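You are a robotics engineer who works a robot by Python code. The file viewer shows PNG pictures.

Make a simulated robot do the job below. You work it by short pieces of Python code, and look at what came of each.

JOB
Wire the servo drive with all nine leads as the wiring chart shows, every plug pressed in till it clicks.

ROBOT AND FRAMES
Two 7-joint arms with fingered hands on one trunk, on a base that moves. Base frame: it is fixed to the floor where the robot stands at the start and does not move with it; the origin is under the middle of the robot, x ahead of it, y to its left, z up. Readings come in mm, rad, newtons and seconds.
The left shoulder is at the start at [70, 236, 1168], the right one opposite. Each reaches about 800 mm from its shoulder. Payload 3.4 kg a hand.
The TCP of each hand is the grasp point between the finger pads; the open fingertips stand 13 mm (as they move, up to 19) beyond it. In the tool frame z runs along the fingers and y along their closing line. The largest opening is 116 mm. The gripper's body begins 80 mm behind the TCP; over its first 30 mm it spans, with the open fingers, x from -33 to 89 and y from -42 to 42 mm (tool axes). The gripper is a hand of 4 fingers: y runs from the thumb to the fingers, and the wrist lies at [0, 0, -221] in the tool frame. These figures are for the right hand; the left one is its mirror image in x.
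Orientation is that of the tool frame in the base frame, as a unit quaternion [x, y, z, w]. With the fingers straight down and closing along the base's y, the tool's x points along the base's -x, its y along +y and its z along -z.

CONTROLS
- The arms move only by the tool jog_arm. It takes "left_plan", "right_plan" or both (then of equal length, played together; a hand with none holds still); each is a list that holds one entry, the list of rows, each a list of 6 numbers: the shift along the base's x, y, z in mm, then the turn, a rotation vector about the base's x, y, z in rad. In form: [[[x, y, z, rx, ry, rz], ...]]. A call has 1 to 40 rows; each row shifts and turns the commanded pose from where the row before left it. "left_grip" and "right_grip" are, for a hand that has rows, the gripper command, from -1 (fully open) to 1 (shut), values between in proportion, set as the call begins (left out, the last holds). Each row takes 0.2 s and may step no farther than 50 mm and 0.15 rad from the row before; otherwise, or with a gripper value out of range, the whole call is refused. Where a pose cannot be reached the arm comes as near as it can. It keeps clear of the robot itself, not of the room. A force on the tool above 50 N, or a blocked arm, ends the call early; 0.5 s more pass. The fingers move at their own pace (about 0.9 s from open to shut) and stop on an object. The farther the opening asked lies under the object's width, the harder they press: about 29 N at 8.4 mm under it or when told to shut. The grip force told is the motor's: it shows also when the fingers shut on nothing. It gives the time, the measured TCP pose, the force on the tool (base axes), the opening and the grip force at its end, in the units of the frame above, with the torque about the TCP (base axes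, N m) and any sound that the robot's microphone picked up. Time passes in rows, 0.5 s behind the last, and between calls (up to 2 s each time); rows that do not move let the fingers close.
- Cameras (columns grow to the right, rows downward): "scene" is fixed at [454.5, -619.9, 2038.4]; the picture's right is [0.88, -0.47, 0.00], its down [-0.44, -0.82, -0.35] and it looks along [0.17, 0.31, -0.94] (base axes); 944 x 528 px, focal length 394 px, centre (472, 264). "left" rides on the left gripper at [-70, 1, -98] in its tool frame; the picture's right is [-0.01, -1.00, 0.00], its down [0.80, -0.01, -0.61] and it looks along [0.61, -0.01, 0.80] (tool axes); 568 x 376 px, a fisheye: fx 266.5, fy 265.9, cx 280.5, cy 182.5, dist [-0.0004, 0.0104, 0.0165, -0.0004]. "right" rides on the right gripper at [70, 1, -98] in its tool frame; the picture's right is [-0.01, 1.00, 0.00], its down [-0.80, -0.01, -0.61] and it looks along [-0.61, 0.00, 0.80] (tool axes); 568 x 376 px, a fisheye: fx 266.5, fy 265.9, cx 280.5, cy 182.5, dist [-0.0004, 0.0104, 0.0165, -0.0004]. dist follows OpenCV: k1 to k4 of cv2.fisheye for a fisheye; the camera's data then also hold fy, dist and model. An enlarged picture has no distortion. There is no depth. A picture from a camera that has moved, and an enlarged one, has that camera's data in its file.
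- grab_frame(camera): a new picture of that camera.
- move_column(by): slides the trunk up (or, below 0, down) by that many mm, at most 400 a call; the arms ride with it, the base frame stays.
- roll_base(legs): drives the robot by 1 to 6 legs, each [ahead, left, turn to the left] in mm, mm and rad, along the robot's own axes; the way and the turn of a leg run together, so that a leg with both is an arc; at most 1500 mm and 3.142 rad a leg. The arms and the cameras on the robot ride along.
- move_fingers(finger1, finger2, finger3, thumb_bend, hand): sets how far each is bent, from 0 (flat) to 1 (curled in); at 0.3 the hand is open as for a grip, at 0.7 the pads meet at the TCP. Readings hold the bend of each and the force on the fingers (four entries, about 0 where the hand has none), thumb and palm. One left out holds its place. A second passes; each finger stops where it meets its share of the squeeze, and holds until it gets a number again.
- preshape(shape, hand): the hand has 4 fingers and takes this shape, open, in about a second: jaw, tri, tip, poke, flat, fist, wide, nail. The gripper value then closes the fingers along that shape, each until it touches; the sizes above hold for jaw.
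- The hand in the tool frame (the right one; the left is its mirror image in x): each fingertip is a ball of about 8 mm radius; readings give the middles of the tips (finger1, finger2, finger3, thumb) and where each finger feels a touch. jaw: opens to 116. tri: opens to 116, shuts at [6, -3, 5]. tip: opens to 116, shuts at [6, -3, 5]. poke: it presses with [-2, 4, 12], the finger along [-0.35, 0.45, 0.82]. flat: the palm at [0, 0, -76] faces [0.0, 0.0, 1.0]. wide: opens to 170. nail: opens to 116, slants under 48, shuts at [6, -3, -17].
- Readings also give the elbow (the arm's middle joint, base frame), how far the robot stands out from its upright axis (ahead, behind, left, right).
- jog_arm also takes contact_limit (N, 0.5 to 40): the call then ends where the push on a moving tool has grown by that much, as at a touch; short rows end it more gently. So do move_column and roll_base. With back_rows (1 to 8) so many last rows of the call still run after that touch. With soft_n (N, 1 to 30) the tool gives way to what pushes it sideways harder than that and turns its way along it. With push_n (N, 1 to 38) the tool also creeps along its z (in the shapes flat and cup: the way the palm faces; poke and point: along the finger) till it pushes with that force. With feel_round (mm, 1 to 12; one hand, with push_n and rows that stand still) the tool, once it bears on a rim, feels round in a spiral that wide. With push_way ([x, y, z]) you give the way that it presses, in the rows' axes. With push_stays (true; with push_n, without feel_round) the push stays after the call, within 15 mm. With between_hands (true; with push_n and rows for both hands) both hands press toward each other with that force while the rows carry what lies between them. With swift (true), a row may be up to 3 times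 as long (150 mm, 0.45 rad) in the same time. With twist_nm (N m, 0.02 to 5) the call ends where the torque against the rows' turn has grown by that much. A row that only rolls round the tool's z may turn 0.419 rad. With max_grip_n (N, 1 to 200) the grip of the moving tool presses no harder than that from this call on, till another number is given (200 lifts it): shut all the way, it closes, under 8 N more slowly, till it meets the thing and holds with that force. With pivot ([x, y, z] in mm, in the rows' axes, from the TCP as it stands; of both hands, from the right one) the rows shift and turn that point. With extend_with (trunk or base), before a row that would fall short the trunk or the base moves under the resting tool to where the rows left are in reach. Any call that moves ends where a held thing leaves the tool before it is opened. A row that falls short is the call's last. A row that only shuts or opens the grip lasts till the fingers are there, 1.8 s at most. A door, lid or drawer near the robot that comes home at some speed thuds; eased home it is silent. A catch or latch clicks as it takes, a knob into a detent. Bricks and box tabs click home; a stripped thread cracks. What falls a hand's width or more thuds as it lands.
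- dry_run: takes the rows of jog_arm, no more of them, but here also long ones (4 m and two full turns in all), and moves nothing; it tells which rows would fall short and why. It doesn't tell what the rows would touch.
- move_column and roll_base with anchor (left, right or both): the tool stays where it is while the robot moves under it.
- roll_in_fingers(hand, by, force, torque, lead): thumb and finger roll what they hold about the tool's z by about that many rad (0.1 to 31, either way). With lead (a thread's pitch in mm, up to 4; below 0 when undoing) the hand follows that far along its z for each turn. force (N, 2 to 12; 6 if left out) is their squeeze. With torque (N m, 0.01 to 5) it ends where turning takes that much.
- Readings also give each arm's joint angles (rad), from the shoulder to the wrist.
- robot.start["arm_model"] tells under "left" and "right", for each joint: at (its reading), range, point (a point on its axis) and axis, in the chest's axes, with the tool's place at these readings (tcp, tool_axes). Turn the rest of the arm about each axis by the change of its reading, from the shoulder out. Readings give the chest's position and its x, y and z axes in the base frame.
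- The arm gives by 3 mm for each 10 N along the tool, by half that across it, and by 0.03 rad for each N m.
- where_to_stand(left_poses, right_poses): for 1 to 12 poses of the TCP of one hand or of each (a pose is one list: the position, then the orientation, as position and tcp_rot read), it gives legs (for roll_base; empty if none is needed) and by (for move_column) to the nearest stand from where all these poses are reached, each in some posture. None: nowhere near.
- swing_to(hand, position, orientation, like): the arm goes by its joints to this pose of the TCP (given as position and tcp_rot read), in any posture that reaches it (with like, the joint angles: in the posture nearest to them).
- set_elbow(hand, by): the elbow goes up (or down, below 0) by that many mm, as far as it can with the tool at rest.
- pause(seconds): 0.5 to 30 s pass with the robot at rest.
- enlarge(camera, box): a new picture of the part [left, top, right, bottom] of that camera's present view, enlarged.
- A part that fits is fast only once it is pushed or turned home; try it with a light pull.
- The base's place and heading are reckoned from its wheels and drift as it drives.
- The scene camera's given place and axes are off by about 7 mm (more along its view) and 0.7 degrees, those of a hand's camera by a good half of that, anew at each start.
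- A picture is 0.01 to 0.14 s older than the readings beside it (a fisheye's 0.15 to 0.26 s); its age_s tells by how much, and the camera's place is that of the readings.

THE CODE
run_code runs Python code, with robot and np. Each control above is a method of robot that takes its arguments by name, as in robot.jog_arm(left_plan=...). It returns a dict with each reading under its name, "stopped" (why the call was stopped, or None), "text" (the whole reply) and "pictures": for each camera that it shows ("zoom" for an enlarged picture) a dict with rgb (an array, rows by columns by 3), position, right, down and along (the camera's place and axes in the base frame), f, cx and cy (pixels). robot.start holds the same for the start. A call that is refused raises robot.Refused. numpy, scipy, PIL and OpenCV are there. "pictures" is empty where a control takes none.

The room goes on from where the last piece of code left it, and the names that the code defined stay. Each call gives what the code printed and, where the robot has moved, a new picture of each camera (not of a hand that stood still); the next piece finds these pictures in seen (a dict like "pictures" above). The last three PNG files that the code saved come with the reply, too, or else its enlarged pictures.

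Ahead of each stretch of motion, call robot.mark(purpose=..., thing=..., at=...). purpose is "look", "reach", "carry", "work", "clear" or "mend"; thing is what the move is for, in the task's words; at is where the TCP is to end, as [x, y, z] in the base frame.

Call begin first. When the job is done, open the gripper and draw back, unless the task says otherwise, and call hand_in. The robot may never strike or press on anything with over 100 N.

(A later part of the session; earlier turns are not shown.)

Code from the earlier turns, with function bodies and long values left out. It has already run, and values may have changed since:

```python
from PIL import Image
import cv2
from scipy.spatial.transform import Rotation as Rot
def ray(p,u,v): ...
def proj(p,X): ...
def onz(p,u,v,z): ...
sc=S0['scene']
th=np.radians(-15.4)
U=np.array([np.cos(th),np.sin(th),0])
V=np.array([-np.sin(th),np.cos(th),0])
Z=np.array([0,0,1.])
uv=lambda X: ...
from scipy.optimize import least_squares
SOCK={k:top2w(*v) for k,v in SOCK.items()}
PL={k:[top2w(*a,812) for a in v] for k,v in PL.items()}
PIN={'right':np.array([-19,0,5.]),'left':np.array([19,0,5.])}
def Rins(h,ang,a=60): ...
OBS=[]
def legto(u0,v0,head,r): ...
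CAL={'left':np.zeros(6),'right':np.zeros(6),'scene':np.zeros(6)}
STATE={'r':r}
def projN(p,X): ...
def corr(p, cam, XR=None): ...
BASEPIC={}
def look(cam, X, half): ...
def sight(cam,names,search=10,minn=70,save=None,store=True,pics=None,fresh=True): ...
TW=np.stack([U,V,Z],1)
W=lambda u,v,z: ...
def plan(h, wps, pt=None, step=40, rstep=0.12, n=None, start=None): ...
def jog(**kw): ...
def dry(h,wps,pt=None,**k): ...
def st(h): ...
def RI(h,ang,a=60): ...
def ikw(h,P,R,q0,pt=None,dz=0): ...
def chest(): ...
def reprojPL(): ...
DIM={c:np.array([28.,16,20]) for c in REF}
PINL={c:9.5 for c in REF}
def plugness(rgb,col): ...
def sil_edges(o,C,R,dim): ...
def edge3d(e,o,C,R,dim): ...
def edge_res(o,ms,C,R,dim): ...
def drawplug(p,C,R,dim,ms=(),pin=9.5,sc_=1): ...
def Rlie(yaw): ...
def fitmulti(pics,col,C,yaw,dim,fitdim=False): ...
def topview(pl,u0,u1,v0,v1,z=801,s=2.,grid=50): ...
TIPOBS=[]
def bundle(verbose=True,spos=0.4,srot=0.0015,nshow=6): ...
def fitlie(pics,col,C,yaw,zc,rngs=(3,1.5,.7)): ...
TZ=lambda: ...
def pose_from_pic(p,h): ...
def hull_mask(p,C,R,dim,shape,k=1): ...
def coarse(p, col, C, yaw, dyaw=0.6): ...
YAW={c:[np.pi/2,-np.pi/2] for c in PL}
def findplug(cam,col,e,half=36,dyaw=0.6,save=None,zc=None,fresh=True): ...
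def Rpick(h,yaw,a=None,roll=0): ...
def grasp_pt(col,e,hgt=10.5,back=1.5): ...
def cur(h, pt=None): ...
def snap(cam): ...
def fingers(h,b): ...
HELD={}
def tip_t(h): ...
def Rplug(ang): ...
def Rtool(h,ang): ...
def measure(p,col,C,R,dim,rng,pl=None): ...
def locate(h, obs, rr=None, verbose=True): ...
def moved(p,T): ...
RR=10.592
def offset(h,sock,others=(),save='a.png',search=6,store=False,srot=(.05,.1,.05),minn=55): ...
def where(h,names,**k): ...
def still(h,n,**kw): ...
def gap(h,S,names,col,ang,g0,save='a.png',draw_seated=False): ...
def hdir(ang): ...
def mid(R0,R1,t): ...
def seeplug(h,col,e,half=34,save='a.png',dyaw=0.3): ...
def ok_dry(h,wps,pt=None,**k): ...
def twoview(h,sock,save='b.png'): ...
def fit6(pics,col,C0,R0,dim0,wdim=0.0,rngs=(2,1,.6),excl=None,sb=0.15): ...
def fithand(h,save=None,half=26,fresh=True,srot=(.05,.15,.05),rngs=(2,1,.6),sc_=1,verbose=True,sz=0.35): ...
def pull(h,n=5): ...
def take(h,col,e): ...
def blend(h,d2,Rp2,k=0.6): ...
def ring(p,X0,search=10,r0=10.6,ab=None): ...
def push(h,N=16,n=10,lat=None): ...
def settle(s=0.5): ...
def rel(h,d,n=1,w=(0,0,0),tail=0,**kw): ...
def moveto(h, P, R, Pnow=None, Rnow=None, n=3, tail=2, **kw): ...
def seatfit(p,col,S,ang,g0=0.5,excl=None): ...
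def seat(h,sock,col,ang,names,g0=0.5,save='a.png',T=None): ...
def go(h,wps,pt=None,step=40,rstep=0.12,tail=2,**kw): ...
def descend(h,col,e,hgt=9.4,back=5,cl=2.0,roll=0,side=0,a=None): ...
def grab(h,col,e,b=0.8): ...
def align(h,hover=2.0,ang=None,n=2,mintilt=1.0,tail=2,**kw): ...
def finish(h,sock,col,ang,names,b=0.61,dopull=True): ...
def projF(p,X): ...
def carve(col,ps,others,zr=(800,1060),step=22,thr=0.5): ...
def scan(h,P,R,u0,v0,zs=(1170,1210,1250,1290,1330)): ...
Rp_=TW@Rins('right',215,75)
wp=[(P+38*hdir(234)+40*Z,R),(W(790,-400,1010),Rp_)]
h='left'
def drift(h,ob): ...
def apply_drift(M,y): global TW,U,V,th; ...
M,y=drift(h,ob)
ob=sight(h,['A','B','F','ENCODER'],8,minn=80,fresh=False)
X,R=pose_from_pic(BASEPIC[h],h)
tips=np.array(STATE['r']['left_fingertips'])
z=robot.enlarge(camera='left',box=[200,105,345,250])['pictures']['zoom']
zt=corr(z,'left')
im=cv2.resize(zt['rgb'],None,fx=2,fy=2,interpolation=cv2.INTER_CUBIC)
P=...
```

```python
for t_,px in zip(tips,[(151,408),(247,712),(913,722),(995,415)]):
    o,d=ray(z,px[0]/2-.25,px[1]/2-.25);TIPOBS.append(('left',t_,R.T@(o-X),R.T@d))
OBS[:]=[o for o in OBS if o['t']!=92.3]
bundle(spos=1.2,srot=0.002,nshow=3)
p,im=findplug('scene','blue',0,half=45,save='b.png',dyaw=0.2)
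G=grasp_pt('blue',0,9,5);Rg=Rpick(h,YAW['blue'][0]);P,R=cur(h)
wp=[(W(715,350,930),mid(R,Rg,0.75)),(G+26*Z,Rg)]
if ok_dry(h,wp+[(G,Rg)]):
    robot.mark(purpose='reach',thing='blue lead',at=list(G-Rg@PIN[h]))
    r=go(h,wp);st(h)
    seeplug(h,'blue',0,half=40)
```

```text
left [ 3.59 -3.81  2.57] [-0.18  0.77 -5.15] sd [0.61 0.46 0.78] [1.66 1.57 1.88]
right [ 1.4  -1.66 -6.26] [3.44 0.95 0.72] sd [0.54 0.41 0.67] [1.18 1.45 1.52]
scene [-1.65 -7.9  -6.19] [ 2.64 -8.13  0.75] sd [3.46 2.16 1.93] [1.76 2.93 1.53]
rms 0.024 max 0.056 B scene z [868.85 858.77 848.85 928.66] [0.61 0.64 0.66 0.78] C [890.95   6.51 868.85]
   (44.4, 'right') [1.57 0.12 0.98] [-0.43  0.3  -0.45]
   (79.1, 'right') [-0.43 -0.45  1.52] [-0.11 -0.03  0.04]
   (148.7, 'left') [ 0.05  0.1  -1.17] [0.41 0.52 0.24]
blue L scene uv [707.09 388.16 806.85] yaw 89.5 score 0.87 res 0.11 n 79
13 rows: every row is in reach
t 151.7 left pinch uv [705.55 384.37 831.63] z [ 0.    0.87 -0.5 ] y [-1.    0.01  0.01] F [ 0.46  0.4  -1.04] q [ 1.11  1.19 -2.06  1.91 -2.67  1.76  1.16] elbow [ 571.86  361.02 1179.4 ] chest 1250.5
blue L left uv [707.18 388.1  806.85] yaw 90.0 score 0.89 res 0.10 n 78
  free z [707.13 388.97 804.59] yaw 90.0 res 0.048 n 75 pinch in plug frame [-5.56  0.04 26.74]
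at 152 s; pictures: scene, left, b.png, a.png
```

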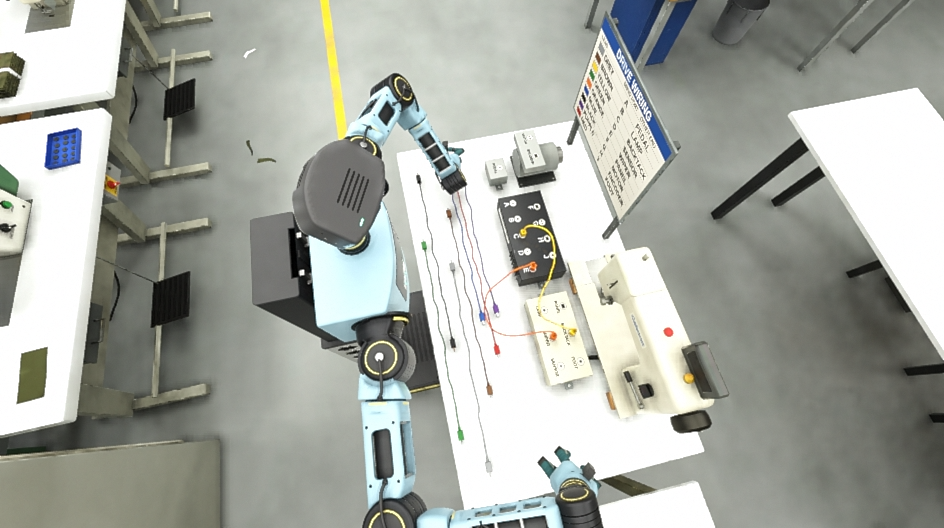

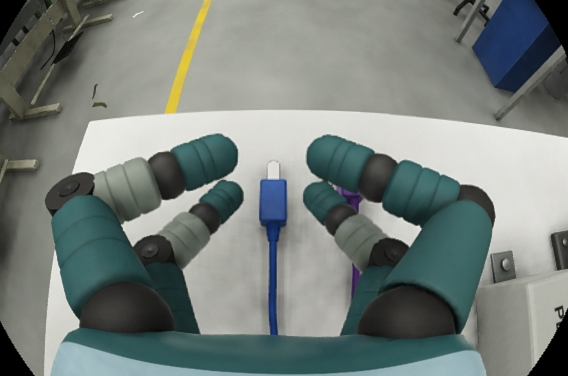

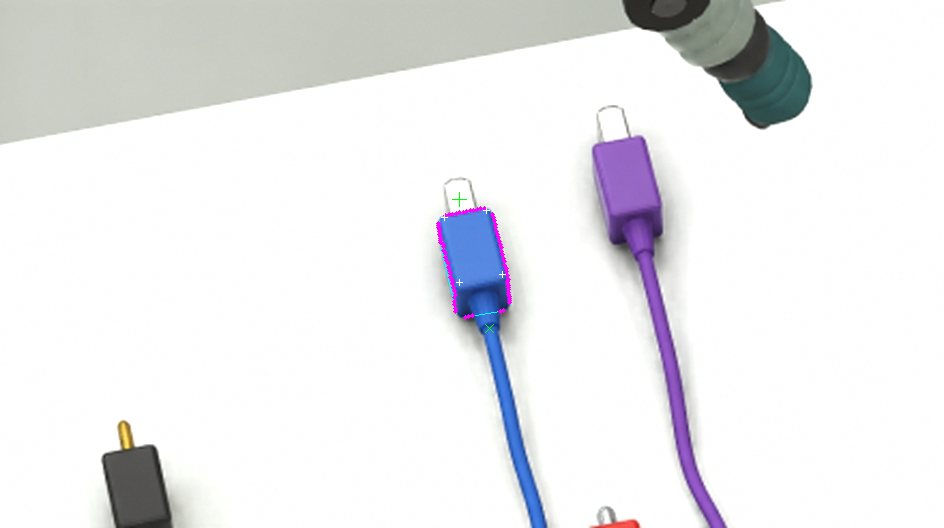

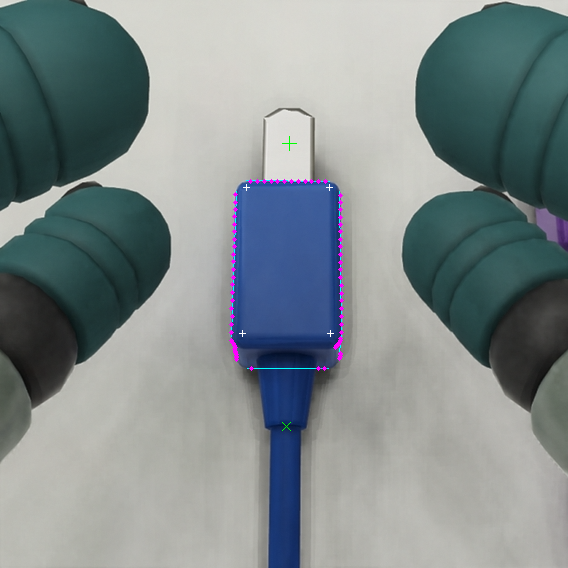

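```python
def seeplug(h,col,e,half=34,save='a.png',dyaw=0.3,zoff=0.0,sz=1.0):
    p,im=findplug(h,col,e,half=half,dyaw=dyaw);dim=DIM[col];pl=plugness(p['rgb'],col)
    z0=TZ()+dim[2]/2+0.2+zoff;x=np.r_[PL[col][e],YAW[col][e],0]
    for rng in(1.2,.7):
        ms=measure(p,col,x[:3],Rlie(x[3]),dim,rng,pl)
        s=least_squares(lambda y:np.r_[edge_res(p['position'],ms,y[:3],Rlie(y[3]),dim)-y[4],0.3*(y[2]-z0)/sz,0.3*y[4]/0.08,(y[:4]-x[:4])*0.01],x,loss='soft_l1',f_scale=0.3);x=s.x
    P,R=cur(h);Rl=Rlie(x[3]);q=Rl.T@(P-x[:3])
    print('  fit',uv(x[:3]),'yaw %.1f bias %.2f res %.3f n %d'%(np.degrees(x[3]),x[4],np.median(np.abs(s.fun)),len(ms)),'pinch in plug frame',q)
    Image.fromarray(drawplug(p,x[:3],Rl,dim,ms,PINL[col])).save(save)
    if len(ms)>25:PL[col][e]=x[:3].copy();YAW[col][e]=x[3]
    return q,p
q,p=seeplug(h,'blue',0,half=40)
C=PL['blue'][0];Rl=Rlie(YAW['blue'][0])
for px,dz in(((289,108),4.0),((264,118),5.5),((314,118),5.5)):print(Rl.T@(onz(p,*px,C[2]+dz)-C))
PINL['blue']=PINL['purple']=13.0
r=descend(h,'blue',0,hgt=8.4)
q,p=seeplug(h,'blue',0,half=30,dyaw=0.1)
```

```text
blue L left uv [707.15 388.11 806.85] yaw 90.0 score 0.89 res 0.11 n 78
  fit [707.12 388.69 805.42] yaw 90.0 bias -0.05 res 0.046 n 78 pinch in plug frame [-5.28  0.04 25.91]
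[27.15 -0.13  4.  ]
[24.6   3.72  5.5 ]
[24.62 -4.07  5.5 ]
!! stopped in row 7 (left hand): the force on the tool changed by as much as was asked; the commanded pose now lies on the row's line, as far along as the tool got ["stopped in row 7 (left hand): the force on the tool changed by as much as was asked; the commanded pose now lies on the row's line, as far along as the tool got"]
t 153.8 left pinch uv [706.28 384.04 807.03] z [ 0.01  0.87 -0.5 ] y [-1.    0.01  0.  ] F [-0.95  0.05  0.9 ] q [ 1.06  1.13 -2.06  1.82 -2.67  1.72  1.2 ] elbow [ 583.95  352.53 1167.1 ] chest 1250.5
[0.0, 0.1, 1.1, 0.1, 0.0, 0.1] [None, None, [22.0, -24.3, 14.3], None]
blue L left uv [706.52 390.66 806.85] yaw 90.1 score 0.89 res 0.11 n 77
  fit [706.53 390.45 807.26] yaw 90.0 bias 0.05 res 0.046 n 77 pinch in plug frame [-5.94 -0.31  1.19]
at 154 s; pictures: scene, left, a.png
```

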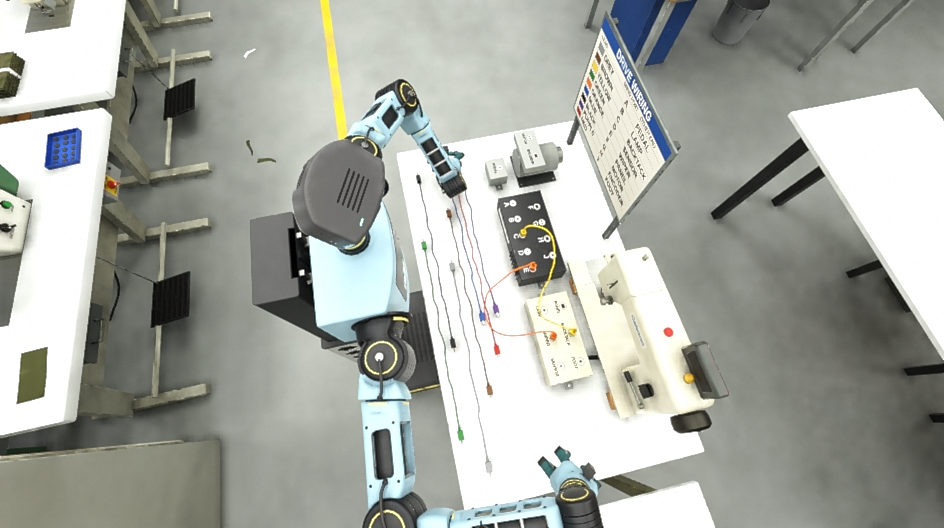

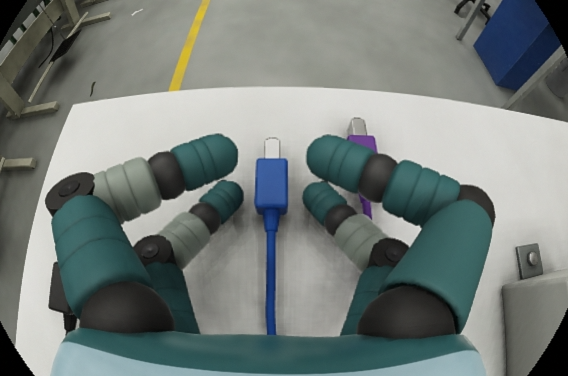

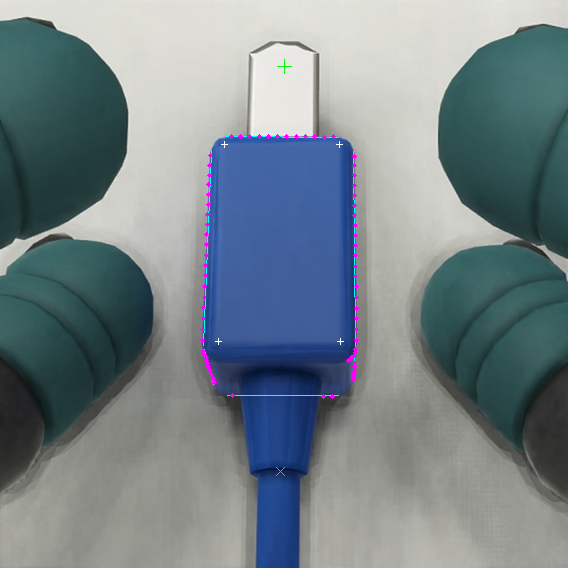

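```python
PINL['blue']=PINL['purple']=14.2
r=rel(h,0.9*Z,1)
def grab(h,col,e,b=0.8):
    r=fingers(h,b)
    seeplug(h,col,e,half=30,save='b.png',dyaw=0.15,zoff=1.2)
    take(h,col,e);fithand(h,fresh=False,srot=(.1,.02,.05),sz=0.6,save='b.png');HELD[h]['pip']=HELD[h]['R'].T@(HELD[h]['pin']-HELD[h]['C'])
grab(h,'blue',0)
S=SOCK['F'];ANG=-90;Rt=Rtool(h,ANG);tp=tip_t(h);P,R=cur(h,tp)
wp=[(P+35*Z,R),(W(745,340,885),mid(R,Rtool(h,35),.8)),(W(820,240,925),Rtool(h,-15)),(W(925,125,930),Rtool(h,-75)),(S+30*Z,Rt),(S+7*Z,Rt)]
if ok_dry(h,wp,tp,step=35,rstep=0.135):
    robot.mark(purpose='carry',thing='blue lead to port F',at=list(S-Rt@tp))
    r=go(h,wp,tp,step=35,rstep=0.135);st(h);print(r[h+'_finger forces'],r[h+'_fingertips'])
    d=offset(h,'F',['A','B','G'],store=False);d2,Rp2=twoview(h,'F')
```

```text
t 155.6 None ff [0.1, 8.7, 8.6, 0.0, 0.0, 0.0] tips [[18.9, 13.8, 2.5], [19.3, -13.8, 3.9]] touch [None, [18.8, 8.1, 2.4], [19.0, -7.8, 2.8], None] grip 8.9 F [-0.23  0.34 -0.14]
blue L left uv [706.95 388.4  806.85] yaw 90.4 score 0.86 res 0.10 n 75
  fit [706.98 387.98 807.88] yaw 90.4 bias -0.03 res 0.056 n 73 pinch in plug frame [-4.26  0.45  0.72]
in hand blue shift [ 0.01 -0.04 -0.22] turn deg [ 0.03 -0.6   0.13] bias 0.03 res 0.011 n 41 | pinch in plug [-6.01  0.51  1.52] a 59.4
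32 rows: every row is in reach
t 163.5 left pinch uv [966.76  96.07 906.73] z [-0.01  0.51 -0.86] y [ 1.   -0.   -0.02] F [ 0.35 -0.13 -0.48] q [ 1.42  0.16 -1.91  0.88 -1.83  1.57 -2.35] elbow [ 737.41  135.07 1201.6 ] chest 1252.6
[0.0, 8.6, 8.6, 0.0, 0.1, 0.0] [[-19.1, 20.1, -16.9], [18.9, 13.8, 2.5], [19.3, -13.8, 3.9], [-19.1, -20.6, -17.3]]
left F d(uv) [-2.84  3.17] r 10.21 11.23 n 73 sd 0.03
left B d(uv) [-4.07  2.59] r 10.27 11.30 n 90 sd 0.02
left G d(uv) [-2.69  2.12] r 10.22 11.25 n 89 sd 0.03
locate: pose off by [ 2.75 -1.12 -1.22] [-0.76 -1.07 -1.9 ] sd [0.07 0.11 0.11] ring r [np.float64(10.539), np.float64(10.598), np.float64(10.565)] res [0.02, 0.04, 0.04]
in hand blue shift [ 0.27  0.01 -0.02] turn deg [ 0.09 -6.96  1.25] bias 0.07 res 0.028 n 44 | pinch in plug [-6.27  0.51  1.56] a 52.4
OFFSET tip-F uv [ 3.54 -5.54  5.27] tilt deg [ 1.32 -7.06] plug z dir -90.2
  bias [0.06 0.  ]
two views: tip-sock [ 3.44 -6.09  5.43] tilt [ 1.13 -7.6 ] res 0.023 [39, 0]
at 163 s; pictures: scene, left, a.png, b.png
```

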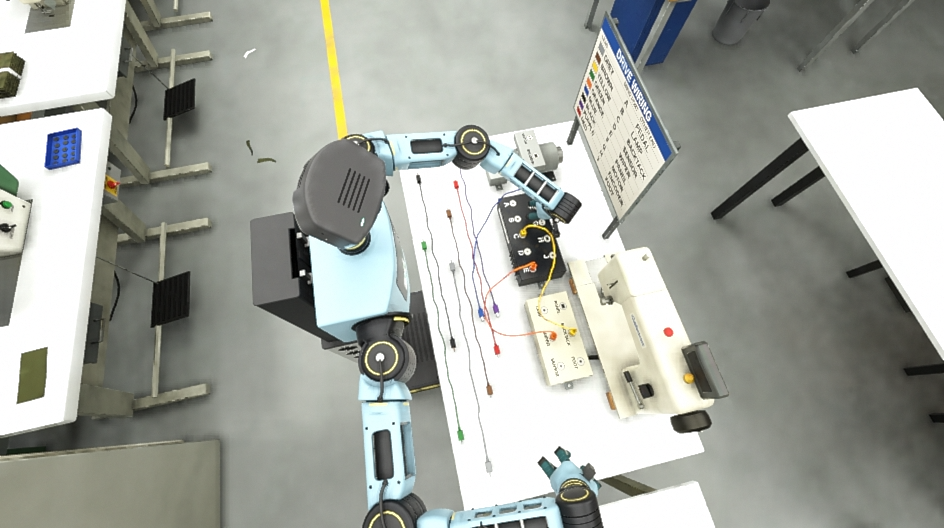

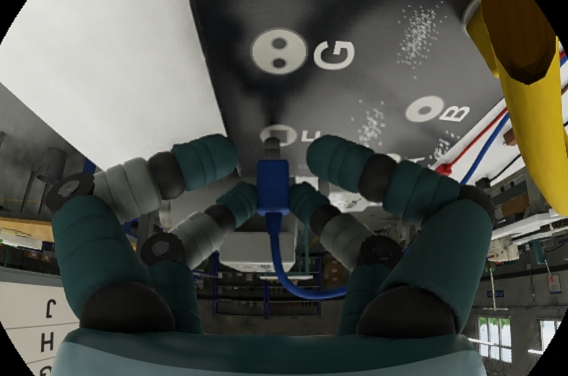

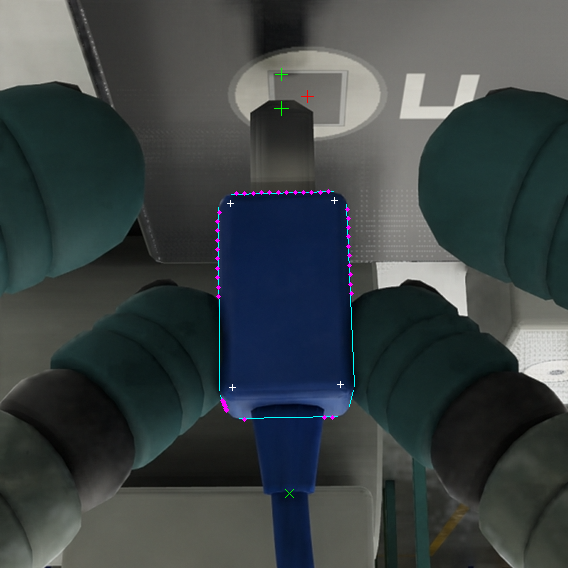

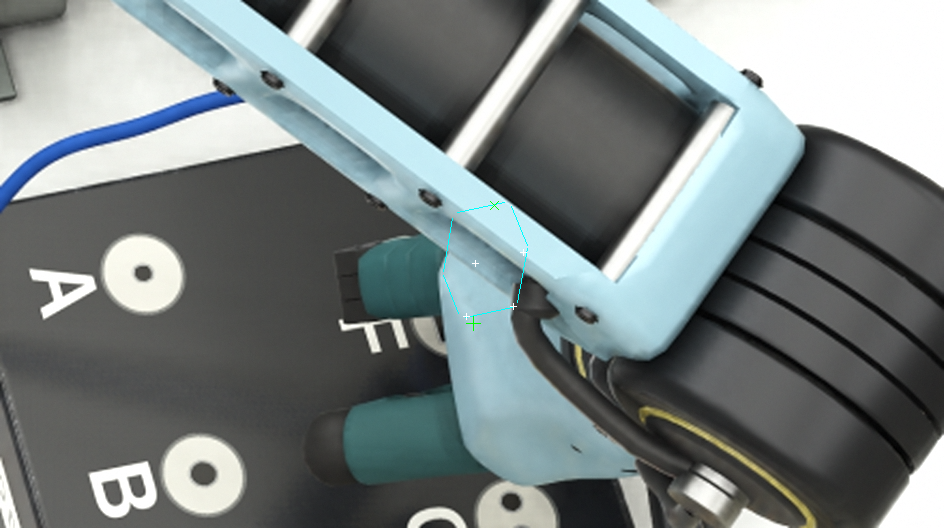

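```python
import inspect, types
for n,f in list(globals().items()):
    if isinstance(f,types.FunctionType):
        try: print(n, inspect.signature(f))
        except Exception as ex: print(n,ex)
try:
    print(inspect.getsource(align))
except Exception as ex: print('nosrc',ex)
print(h,ANG,HELD[h])
d=offset(h,'F',['A','B','G'],minn=45)
```

```text
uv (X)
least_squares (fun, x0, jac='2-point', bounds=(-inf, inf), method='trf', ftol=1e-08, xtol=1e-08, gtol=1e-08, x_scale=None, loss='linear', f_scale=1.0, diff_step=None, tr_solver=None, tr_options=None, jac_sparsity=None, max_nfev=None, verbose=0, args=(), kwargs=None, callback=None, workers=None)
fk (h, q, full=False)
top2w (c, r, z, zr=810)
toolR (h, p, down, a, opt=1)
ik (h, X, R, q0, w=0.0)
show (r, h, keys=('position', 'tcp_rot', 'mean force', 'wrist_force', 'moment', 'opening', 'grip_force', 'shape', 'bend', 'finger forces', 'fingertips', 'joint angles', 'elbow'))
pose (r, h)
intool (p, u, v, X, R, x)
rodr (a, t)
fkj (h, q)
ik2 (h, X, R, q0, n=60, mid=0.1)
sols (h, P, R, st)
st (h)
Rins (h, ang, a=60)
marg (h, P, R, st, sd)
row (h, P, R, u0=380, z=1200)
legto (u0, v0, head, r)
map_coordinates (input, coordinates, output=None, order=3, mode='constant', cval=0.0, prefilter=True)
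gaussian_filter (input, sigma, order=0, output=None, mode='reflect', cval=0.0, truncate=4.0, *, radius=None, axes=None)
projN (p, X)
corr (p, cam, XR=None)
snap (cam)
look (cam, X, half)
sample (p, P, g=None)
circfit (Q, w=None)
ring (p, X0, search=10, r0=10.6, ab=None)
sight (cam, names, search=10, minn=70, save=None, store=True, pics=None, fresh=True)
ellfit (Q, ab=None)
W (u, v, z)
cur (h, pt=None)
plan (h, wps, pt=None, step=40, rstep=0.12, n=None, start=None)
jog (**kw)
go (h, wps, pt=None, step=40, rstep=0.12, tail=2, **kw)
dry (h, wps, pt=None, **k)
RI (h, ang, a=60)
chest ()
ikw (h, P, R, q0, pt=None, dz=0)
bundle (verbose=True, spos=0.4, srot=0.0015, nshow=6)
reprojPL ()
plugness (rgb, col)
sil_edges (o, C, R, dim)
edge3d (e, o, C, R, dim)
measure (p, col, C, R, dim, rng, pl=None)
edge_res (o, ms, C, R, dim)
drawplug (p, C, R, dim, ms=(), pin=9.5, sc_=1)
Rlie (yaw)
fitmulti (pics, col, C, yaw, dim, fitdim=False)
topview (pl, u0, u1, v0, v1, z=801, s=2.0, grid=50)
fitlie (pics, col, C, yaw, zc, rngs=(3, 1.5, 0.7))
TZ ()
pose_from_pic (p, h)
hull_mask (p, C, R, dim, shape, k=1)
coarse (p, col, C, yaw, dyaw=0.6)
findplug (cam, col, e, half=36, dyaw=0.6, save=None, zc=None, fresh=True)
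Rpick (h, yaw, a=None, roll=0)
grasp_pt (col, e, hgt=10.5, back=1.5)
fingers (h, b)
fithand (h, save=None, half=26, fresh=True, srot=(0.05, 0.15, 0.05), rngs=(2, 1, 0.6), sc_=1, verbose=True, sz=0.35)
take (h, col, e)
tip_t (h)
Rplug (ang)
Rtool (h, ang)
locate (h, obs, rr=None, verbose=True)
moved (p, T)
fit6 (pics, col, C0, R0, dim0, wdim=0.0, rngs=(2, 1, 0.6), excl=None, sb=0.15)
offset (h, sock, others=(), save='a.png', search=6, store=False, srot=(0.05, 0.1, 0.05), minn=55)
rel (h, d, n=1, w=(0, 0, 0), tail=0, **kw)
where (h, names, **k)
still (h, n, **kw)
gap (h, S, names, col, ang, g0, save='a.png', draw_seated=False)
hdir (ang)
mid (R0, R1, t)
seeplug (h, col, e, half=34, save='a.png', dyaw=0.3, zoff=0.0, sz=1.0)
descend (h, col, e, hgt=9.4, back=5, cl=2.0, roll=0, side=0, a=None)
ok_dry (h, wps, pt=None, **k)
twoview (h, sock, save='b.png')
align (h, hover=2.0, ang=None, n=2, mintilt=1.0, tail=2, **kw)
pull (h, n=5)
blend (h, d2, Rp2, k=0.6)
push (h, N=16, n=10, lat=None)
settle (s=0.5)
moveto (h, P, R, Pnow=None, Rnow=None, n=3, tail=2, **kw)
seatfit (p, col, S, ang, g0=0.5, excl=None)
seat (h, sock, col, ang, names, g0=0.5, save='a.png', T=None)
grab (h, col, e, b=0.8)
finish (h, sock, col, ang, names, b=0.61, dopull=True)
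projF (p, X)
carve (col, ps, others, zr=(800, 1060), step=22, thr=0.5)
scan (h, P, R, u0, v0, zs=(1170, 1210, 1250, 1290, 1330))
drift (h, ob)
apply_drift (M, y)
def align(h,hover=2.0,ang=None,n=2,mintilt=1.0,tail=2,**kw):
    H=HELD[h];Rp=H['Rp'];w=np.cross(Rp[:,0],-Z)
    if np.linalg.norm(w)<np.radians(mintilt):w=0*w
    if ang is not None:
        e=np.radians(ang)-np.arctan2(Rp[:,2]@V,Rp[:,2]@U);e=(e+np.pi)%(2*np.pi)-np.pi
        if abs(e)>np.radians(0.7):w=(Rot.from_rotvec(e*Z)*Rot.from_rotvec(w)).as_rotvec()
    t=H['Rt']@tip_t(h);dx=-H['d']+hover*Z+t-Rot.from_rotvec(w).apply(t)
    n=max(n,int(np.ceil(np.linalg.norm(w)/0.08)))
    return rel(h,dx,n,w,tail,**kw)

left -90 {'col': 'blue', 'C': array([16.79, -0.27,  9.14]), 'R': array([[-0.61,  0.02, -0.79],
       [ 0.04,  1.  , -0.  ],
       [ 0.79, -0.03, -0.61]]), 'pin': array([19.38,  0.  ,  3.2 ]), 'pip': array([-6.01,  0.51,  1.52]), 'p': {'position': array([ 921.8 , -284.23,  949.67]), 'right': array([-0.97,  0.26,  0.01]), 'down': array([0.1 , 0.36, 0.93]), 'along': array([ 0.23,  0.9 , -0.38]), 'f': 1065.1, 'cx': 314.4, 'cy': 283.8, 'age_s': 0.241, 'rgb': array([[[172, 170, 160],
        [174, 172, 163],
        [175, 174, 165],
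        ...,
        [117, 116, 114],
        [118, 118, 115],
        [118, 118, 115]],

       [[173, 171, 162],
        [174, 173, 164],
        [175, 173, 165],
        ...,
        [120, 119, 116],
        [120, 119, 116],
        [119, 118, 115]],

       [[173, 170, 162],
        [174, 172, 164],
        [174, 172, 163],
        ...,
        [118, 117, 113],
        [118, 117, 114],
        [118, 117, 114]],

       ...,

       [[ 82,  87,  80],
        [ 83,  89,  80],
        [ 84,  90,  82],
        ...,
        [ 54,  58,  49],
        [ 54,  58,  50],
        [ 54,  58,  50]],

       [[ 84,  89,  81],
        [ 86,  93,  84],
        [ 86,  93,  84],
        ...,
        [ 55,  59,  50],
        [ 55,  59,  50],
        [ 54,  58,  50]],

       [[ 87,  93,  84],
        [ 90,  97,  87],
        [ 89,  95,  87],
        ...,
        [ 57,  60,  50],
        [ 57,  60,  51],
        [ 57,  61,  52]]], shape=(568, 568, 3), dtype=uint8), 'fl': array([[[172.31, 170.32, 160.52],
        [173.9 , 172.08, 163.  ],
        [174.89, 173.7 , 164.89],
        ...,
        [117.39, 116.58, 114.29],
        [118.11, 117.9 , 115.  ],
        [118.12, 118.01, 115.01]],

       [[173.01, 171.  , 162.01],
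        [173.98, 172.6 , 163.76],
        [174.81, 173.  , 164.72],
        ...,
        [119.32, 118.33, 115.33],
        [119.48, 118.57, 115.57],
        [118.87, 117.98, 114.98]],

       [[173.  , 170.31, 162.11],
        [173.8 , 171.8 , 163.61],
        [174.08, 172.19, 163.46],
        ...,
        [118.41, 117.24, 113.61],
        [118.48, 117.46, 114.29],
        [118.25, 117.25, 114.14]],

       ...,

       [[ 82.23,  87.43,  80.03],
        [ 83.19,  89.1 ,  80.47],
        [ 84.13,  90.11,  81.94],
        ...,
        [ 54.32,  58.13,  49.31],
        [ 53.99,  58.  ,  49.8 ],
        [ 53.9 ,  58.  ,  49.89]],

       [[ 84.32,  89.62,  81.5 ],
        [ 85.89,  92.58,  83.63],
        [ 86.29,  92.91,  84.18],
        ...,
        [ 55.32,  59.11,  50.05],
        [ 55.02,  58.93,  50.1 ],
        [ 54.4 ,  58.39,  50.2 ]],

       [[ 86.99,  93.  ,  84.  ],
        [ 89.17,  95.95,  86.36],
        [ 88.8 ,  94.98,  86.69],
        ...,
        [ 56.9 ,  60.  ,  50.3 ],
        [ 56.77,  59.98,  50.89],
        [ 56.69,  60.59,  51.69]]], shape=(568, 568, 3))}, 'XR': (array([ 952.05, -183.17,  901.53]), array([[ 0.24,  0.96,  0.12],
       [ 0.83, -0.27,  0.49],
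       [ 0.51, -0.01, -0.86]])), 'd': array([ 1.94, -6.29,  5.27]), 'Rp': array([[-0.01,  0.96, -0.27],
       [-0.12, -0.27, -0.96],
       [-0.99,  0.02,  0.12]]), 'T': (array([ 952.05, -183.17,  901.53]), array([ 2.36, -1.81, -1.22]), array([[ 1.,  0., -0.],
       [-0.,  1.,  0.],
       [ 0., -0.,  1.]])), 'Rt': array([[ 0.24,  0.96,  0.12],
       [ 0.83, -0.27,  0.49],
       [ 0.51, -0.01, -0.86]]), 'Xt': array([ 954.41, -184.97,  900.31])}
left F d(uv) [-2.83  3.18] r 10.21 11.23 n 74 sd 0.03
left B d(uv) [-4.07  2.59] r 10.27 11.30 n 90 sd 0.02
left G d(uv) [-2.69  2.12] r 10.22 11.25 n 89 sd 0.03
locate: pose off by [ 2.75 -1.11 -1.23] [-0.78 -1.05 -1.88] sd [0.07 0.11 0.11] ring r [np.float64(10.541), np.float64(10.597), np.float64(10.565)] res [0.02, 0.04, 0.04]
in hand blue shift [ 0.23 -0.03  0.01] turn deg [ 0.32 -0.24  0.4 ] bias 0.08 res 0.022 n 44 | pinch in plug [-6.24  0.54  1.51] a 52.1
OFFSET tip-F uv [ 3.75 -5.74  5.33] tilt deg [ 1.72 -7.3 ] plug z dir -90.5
at 163 s; pictures: a.png
```

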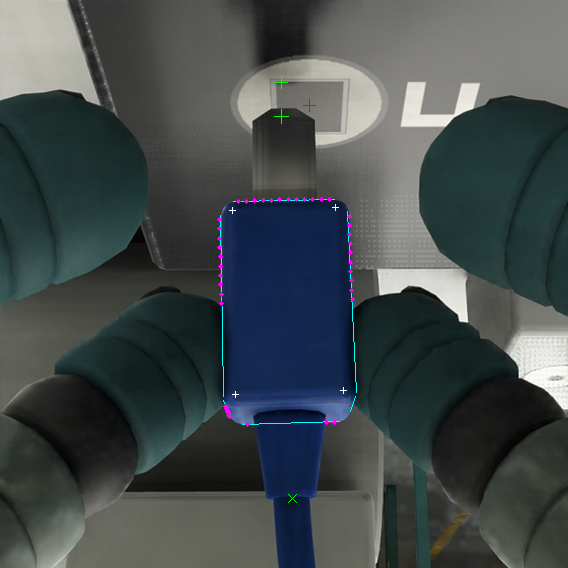

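```python
robot.mark(purpose='carry',thing='blue plug to port F',at=list(S+30*Z))
r=align(h,2.5,ang=-90)
d=offset(h,'F',['A','B','G'],minn=45)
st(h)
```

```text
left F d(uv) [-1.97  5.61] r 10.31 11.34 n 74 sd 0.03
left B d(uv) [-4.02  4.93] r 10.38 11.42 n 82 sd 0.03
left G d(uv) [-1.94  3.97] r 10.32 11.35 n 90 sd 0.03
locate: pose off by [ 1.97 -2.31 -1.54] [-0.84 -1.35 -0.54] sd [0.06 0.11 0.09] ring r [np.float64(10.544), np.float64(10.602), np.float64(10.572)] res [0.02, 0.04, 0.03]
in hand blue shift [ 0.18 -0.03  0.03] turn deg [ 0.55 -0.26 -0.07] bias 0.01 res 0.023 n 43 | pinch in plug [-6.19  0.53  1.49] a 51.8
OFFSET tip-F uv [-0.34  0.22  2.61] tilt deg [-0.15 -0.35] plug z dir -90.9
t 164.5 left pinch uv [964.34  98.47 904.6 ] z [-0.04  0.61 -0.79] y [ 1.    0.   -0.05] F [ 0.38  0.85 -0.49] q [ 1.38  0.03 -1.97  0.71 -1.86  1.63 -2.39] elbow [ 733.05  101.93 1192.  ] chest 1252.6
at 164 s; pictures: scene, left, a.png
```

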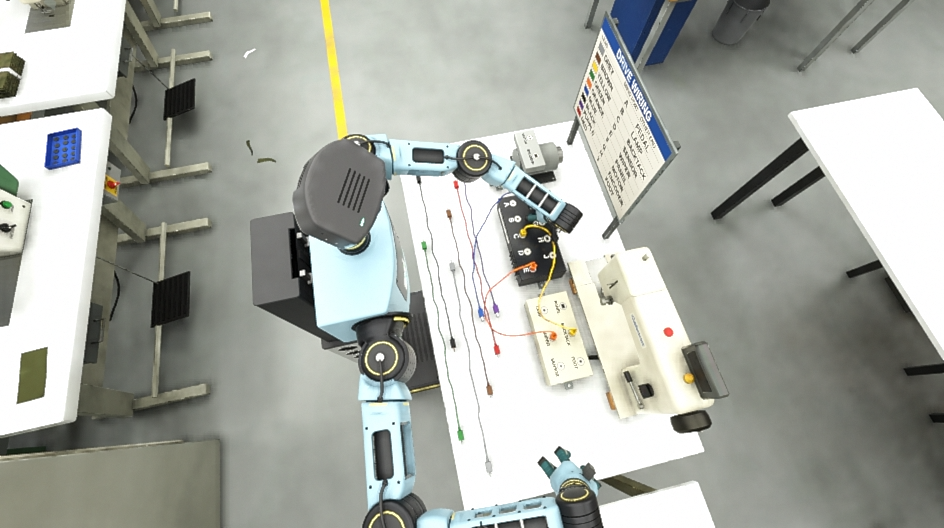

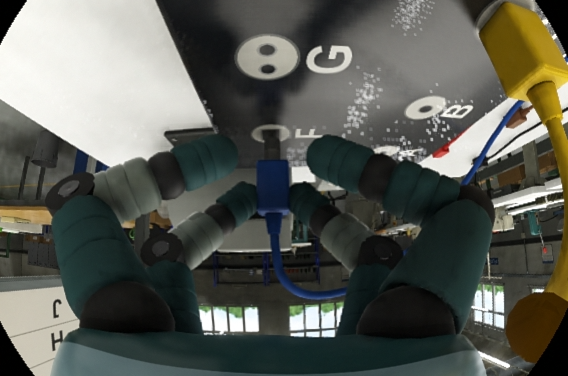

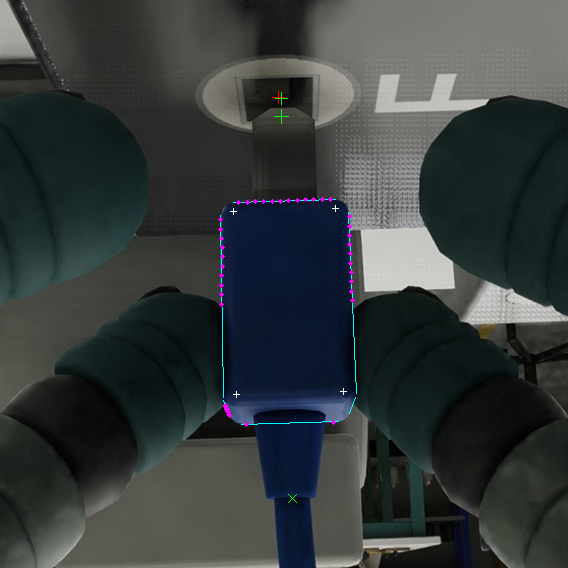

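```python
robot.mark(purpose='work',thing='press the blue plug into port F',at=list(S+19*Z))
ok=push(h,16,12,-HELD[h]['d']);print(ok)
r=STATE['r'];print(r['left_fingertips'],r.get('left_touch'))
Pt,T,g=seat(h,'F','blue',-90,['A','B','G'],g0=1.0)
```

```text
t 167.0 left pinch uv [963.55  96.43 888.93] z [-0.04  0.62 -0.78] y [ 1.    0.   -0.04] F [ 0.52 -0.81  8.48] q [ 1.32 -0.03 -1.98  0.58 -1.87  1.6  -2.43] elbow [ 728.12   84.8  1177.  ] chest 1253.7
[0.1, 11.8, 11.7, 0.1, 0.0, 0.0] [[19.0, 13.7, 2.5], [18.8, -14.2, 3.4]] F end [ 0.14 -1.62 11.7 ]
False
[[-19.1, 20.1, -16.9], [19.0, 13.7, 2.5], [18.8, -14.2, 3.4], [-19.1, -20.6, -17.3]] [None, [17.9, 7.8, 2.7], [18.6, -7.5, 3.1], None]
left B d(uv) [-2.51  3.78] r 10.31 11.35 n 65 sd 0.03
left G d(uv) [-1.07  2.9 ] r 10.24 11.26 n 90 sd 0.03
locate: pose off by [ 1.06 -1.87 -0.7 ] [-0.4  -1.04  0.  ] sd [0.08 0.18 0.14] ring r [np.float64(10.617), np.float64(10.58)] res [0.08, 0.01]
pinch rel socket [ 0.63 -1.75 19.38]
blue seat gap 2.36 lateral [ 0.36 -0.  ] tilt [  0.59 -17.83] dir -90 bias 0.69 res 0.076 n 66
at 167 s; pictures: scene, left, a.png
```

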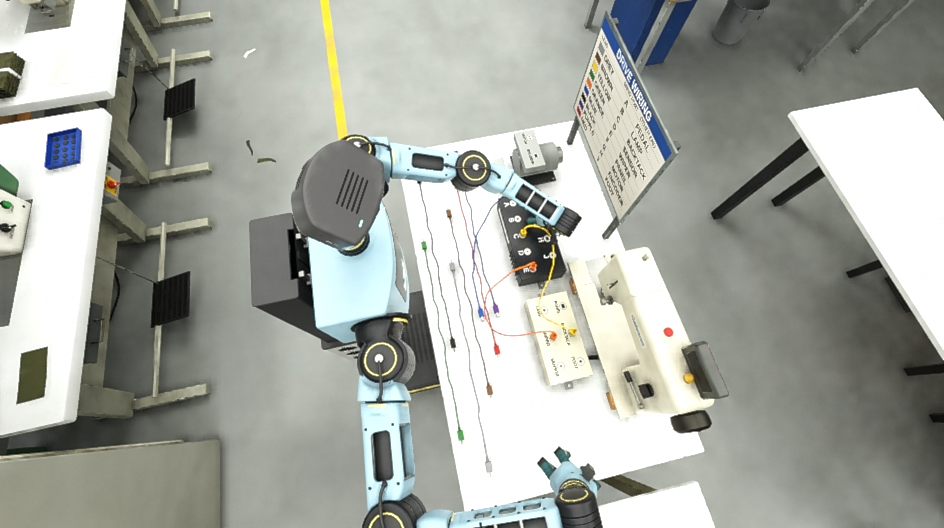

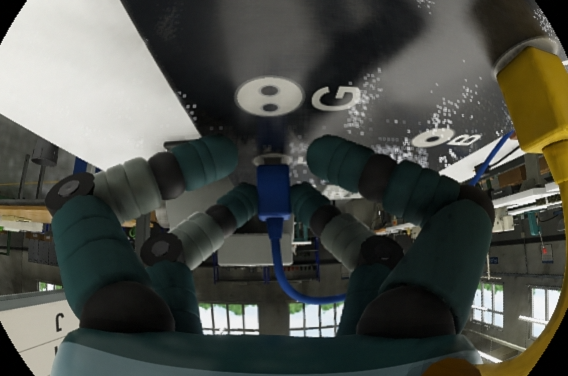

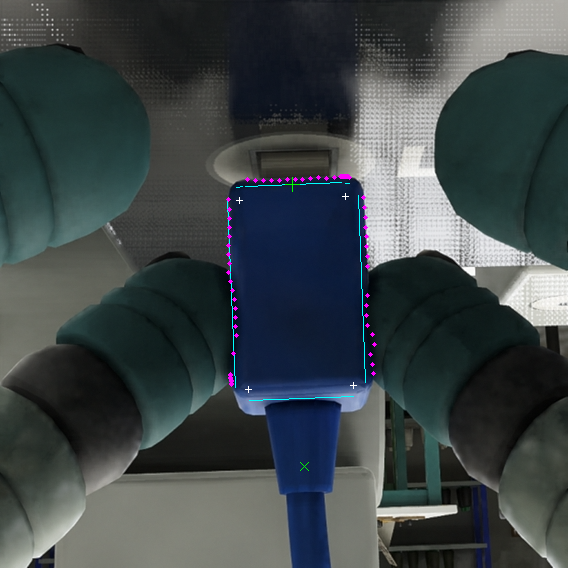

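```python
ok=push(h,18,7);print(ok)
r=STATE['r'];print(r['left_fingertips'],r.get('left_touch'))
Pt,T,g=seat(h,'F','blue',-90,['B','G'],g0=1.0)
```

```text
!! None ['heard: snap']
t 168.8 left pinch uv [964.05  96.94 886.16] z [-0.03  0.62 -0.79] y [ 1.    0.01 -0.04] F [ 0.41  0.82 14.29] q [ 1.31 -0.04 -1.98  0.56 -1.87  1.59 -2.43] elbow [ 726.17   82.09 1173.4 ] chest 1252.5
[8.4, 11.2, 11.4, 0.0, 0.3, 0.0] [[19.0, 13.7, 2.5], [18.8, -14.2, 3.4]] F end [ 2.72  1.79 18.  ]
True
[[-18.8, 19.3, -19.3], [19.0, 13.7, 2.5], [18.8, -14.2, 3.4], [-19.1, -20.6, -17.3]] [[-23.2, 17.3, -9.9], [17.8, 7.3, 3.1], [18.7, -9.0, 3.5], [-22.7, -18.3, -7.8]]
left B d(uv) [-4.51  6.49] r 10.45 11.49 n 62 sd 0.03
left G d(uv) [-1.75  5.54] r 10.46 11.51 n 89 sd 0.03
locate: pose off by [ 1.78 -2.96 -1.51] [ 0.08  0.13 -0.52] sd [0.08 0.17 0.13] ring r [np.float64(10.577), np.float64(10.585)] res [0.05, 0.01]
pinch rel socket [ 1.05 -1.15 15.31]
blue seat gap 1.00 lateral [ 0.04 -0.  ] tilt [-0.41  1.94] dir -91 bias 0.04 res 0.042 n 72
at 169 s; pictures: scene, left, a.png
```

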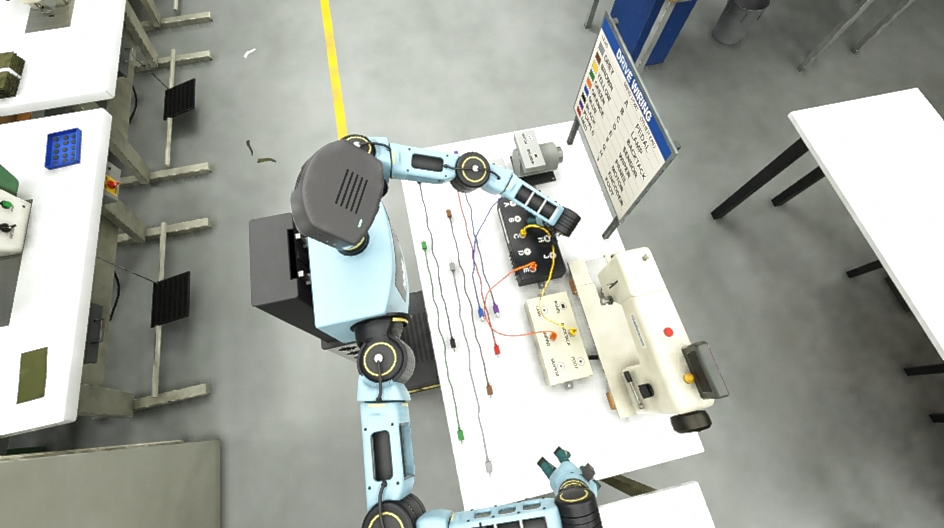

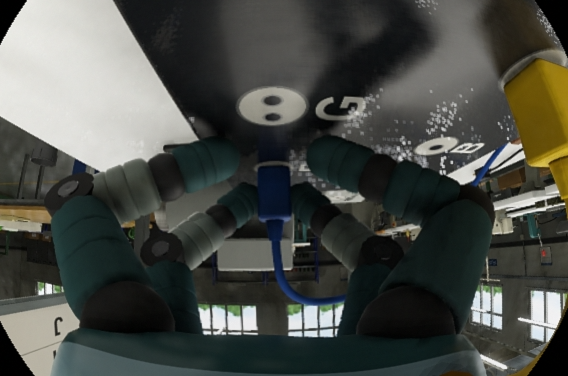

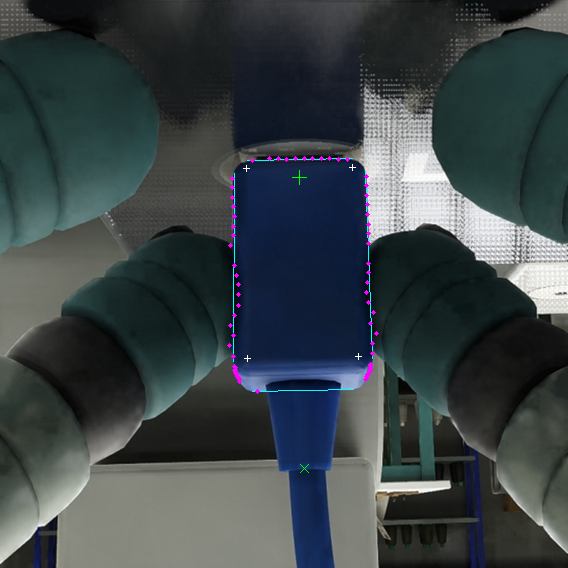

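```python
Pt,T,g=finish(h,'F','blue',-90,['B','G'])
p,im=findplug('scene','blue',1,half=60,save='b.png')
z,p=look('scene',W(780,-120,820),260);Image.fromarray(p['rgb']).save('c.png')
```

```text
pull: rose 5.5 F [ 0.19 -0.67 -2.2 ] mean [-0.71, 0.37, 2.11] [0.0, 6.5, 6.3, 0.1, 0.0, 0.1]
t 171.0 None ff [0.0, 0.1, 0.0, 0.0, 0.1, 0.0] tips [[19.1, 21.4, 3.5], [19.6, -21.2, 3.3]] touch None grip 0.1 F [-0.24  0.08 -0.41]
left B d(uv) [-4.71  4.97] r 10.44 11.48 n 64 sd 0.03
left G d(uv) [-2.18  3.76] r 10.36 11.40 n 90 sd 0.02
locate: pose off by [ 2.23 -1.79 -1.4 ] [-0.44 -1.18 -0.6 ] sd [0.08 0.18 0.14] ring r [np.float64(10.605), np.float64(10.57)] res [0.12, 0.02]
pinch rel socket [ 0.42 -0.87 21.43]
blue seat gap 0.31 lateral [0.01 0.01] tilt [-0.07 -0.83] dir -90 bias 0.07 res 0.037 n 77
blue R scene uv [ 705.34 -200.2   806.85] yaw -90.0 score 0.84 res 0.19 n 66
at 171 s; pictures: scene, left, a.png, b.png, c.png
```

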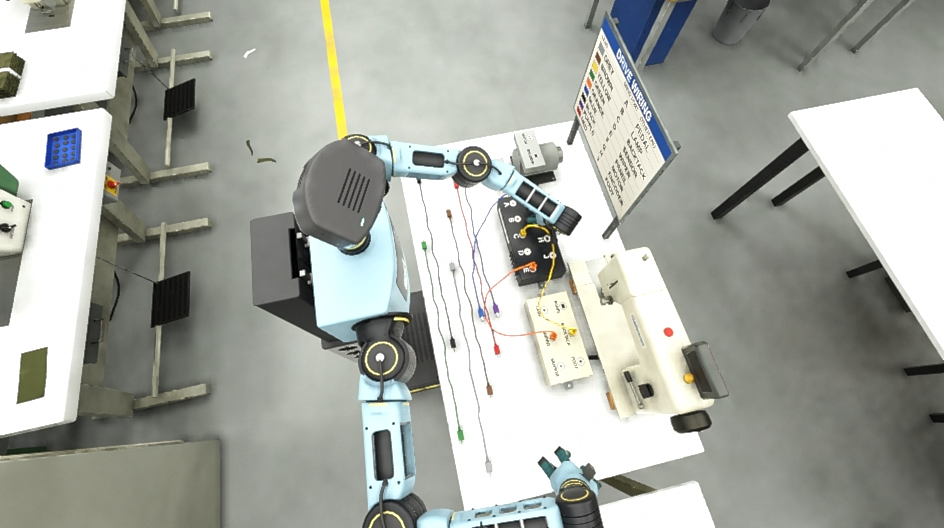

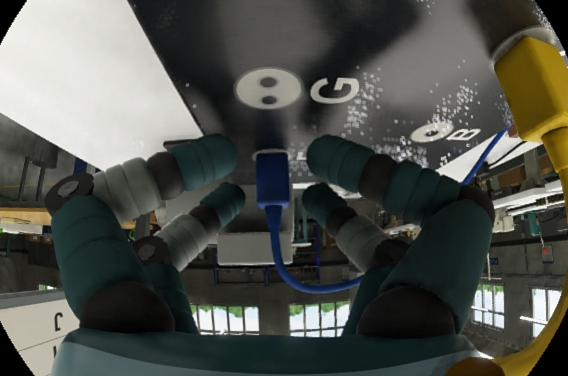

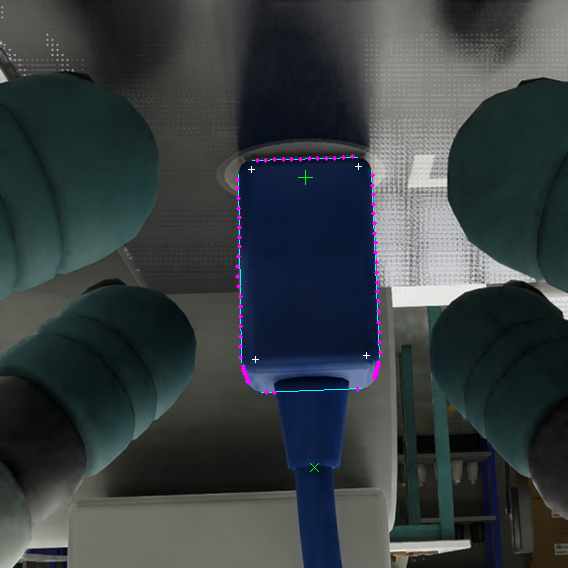

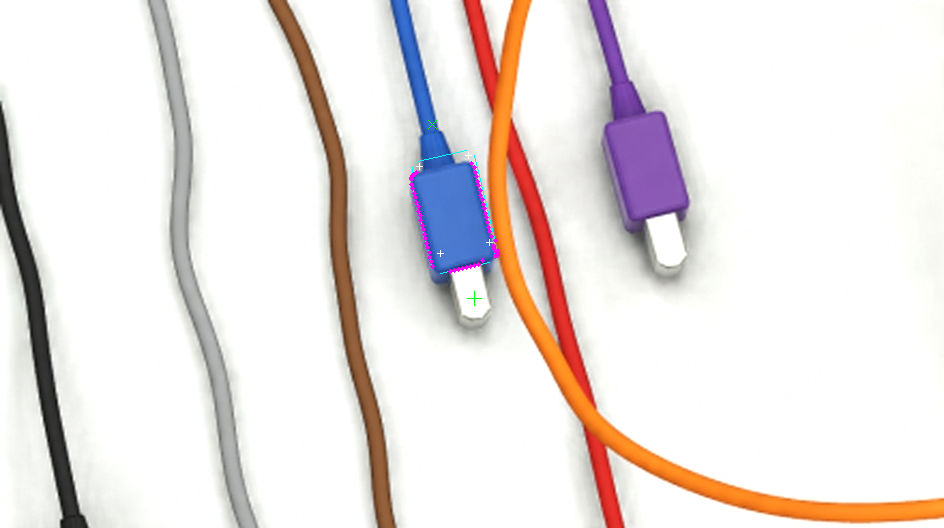

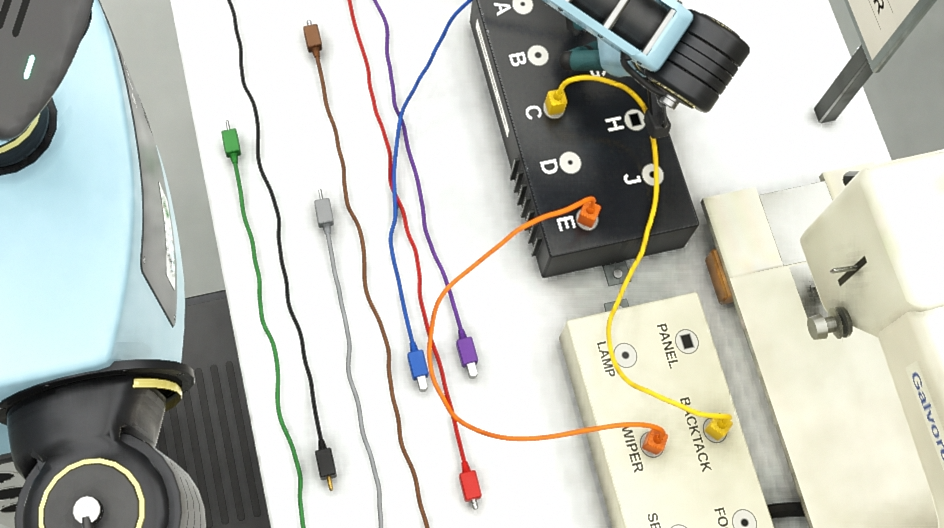

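```python
col,e='blue',1
PL[col][e]=PL[col][e]-3*V
G=grasp_pt(col,e,9,5);Rg=Rpick(h,YAW[col][e]);P,R=cur(h)
print(uv(P),uv(G))
wp=[(P+30*hdir(-90)+40*Z,R),(W(935,45,1000),mid(R,Rg,0.15)),(W(800,-30,1000),mid(R,Rg,0.55)),(W(712,-110,910),mid(R,Rg,0.92)),(G+36*Z+35*V,Rg),(G+26*Z,Rg)]
ok_dry(h,wp+[(G,Rg)])
```

```text
[964.32  97.36 891.69] [ 705.34 -198.2   807.85]
20 rows: every row is in reach
at 171 s; pictures: scene
```

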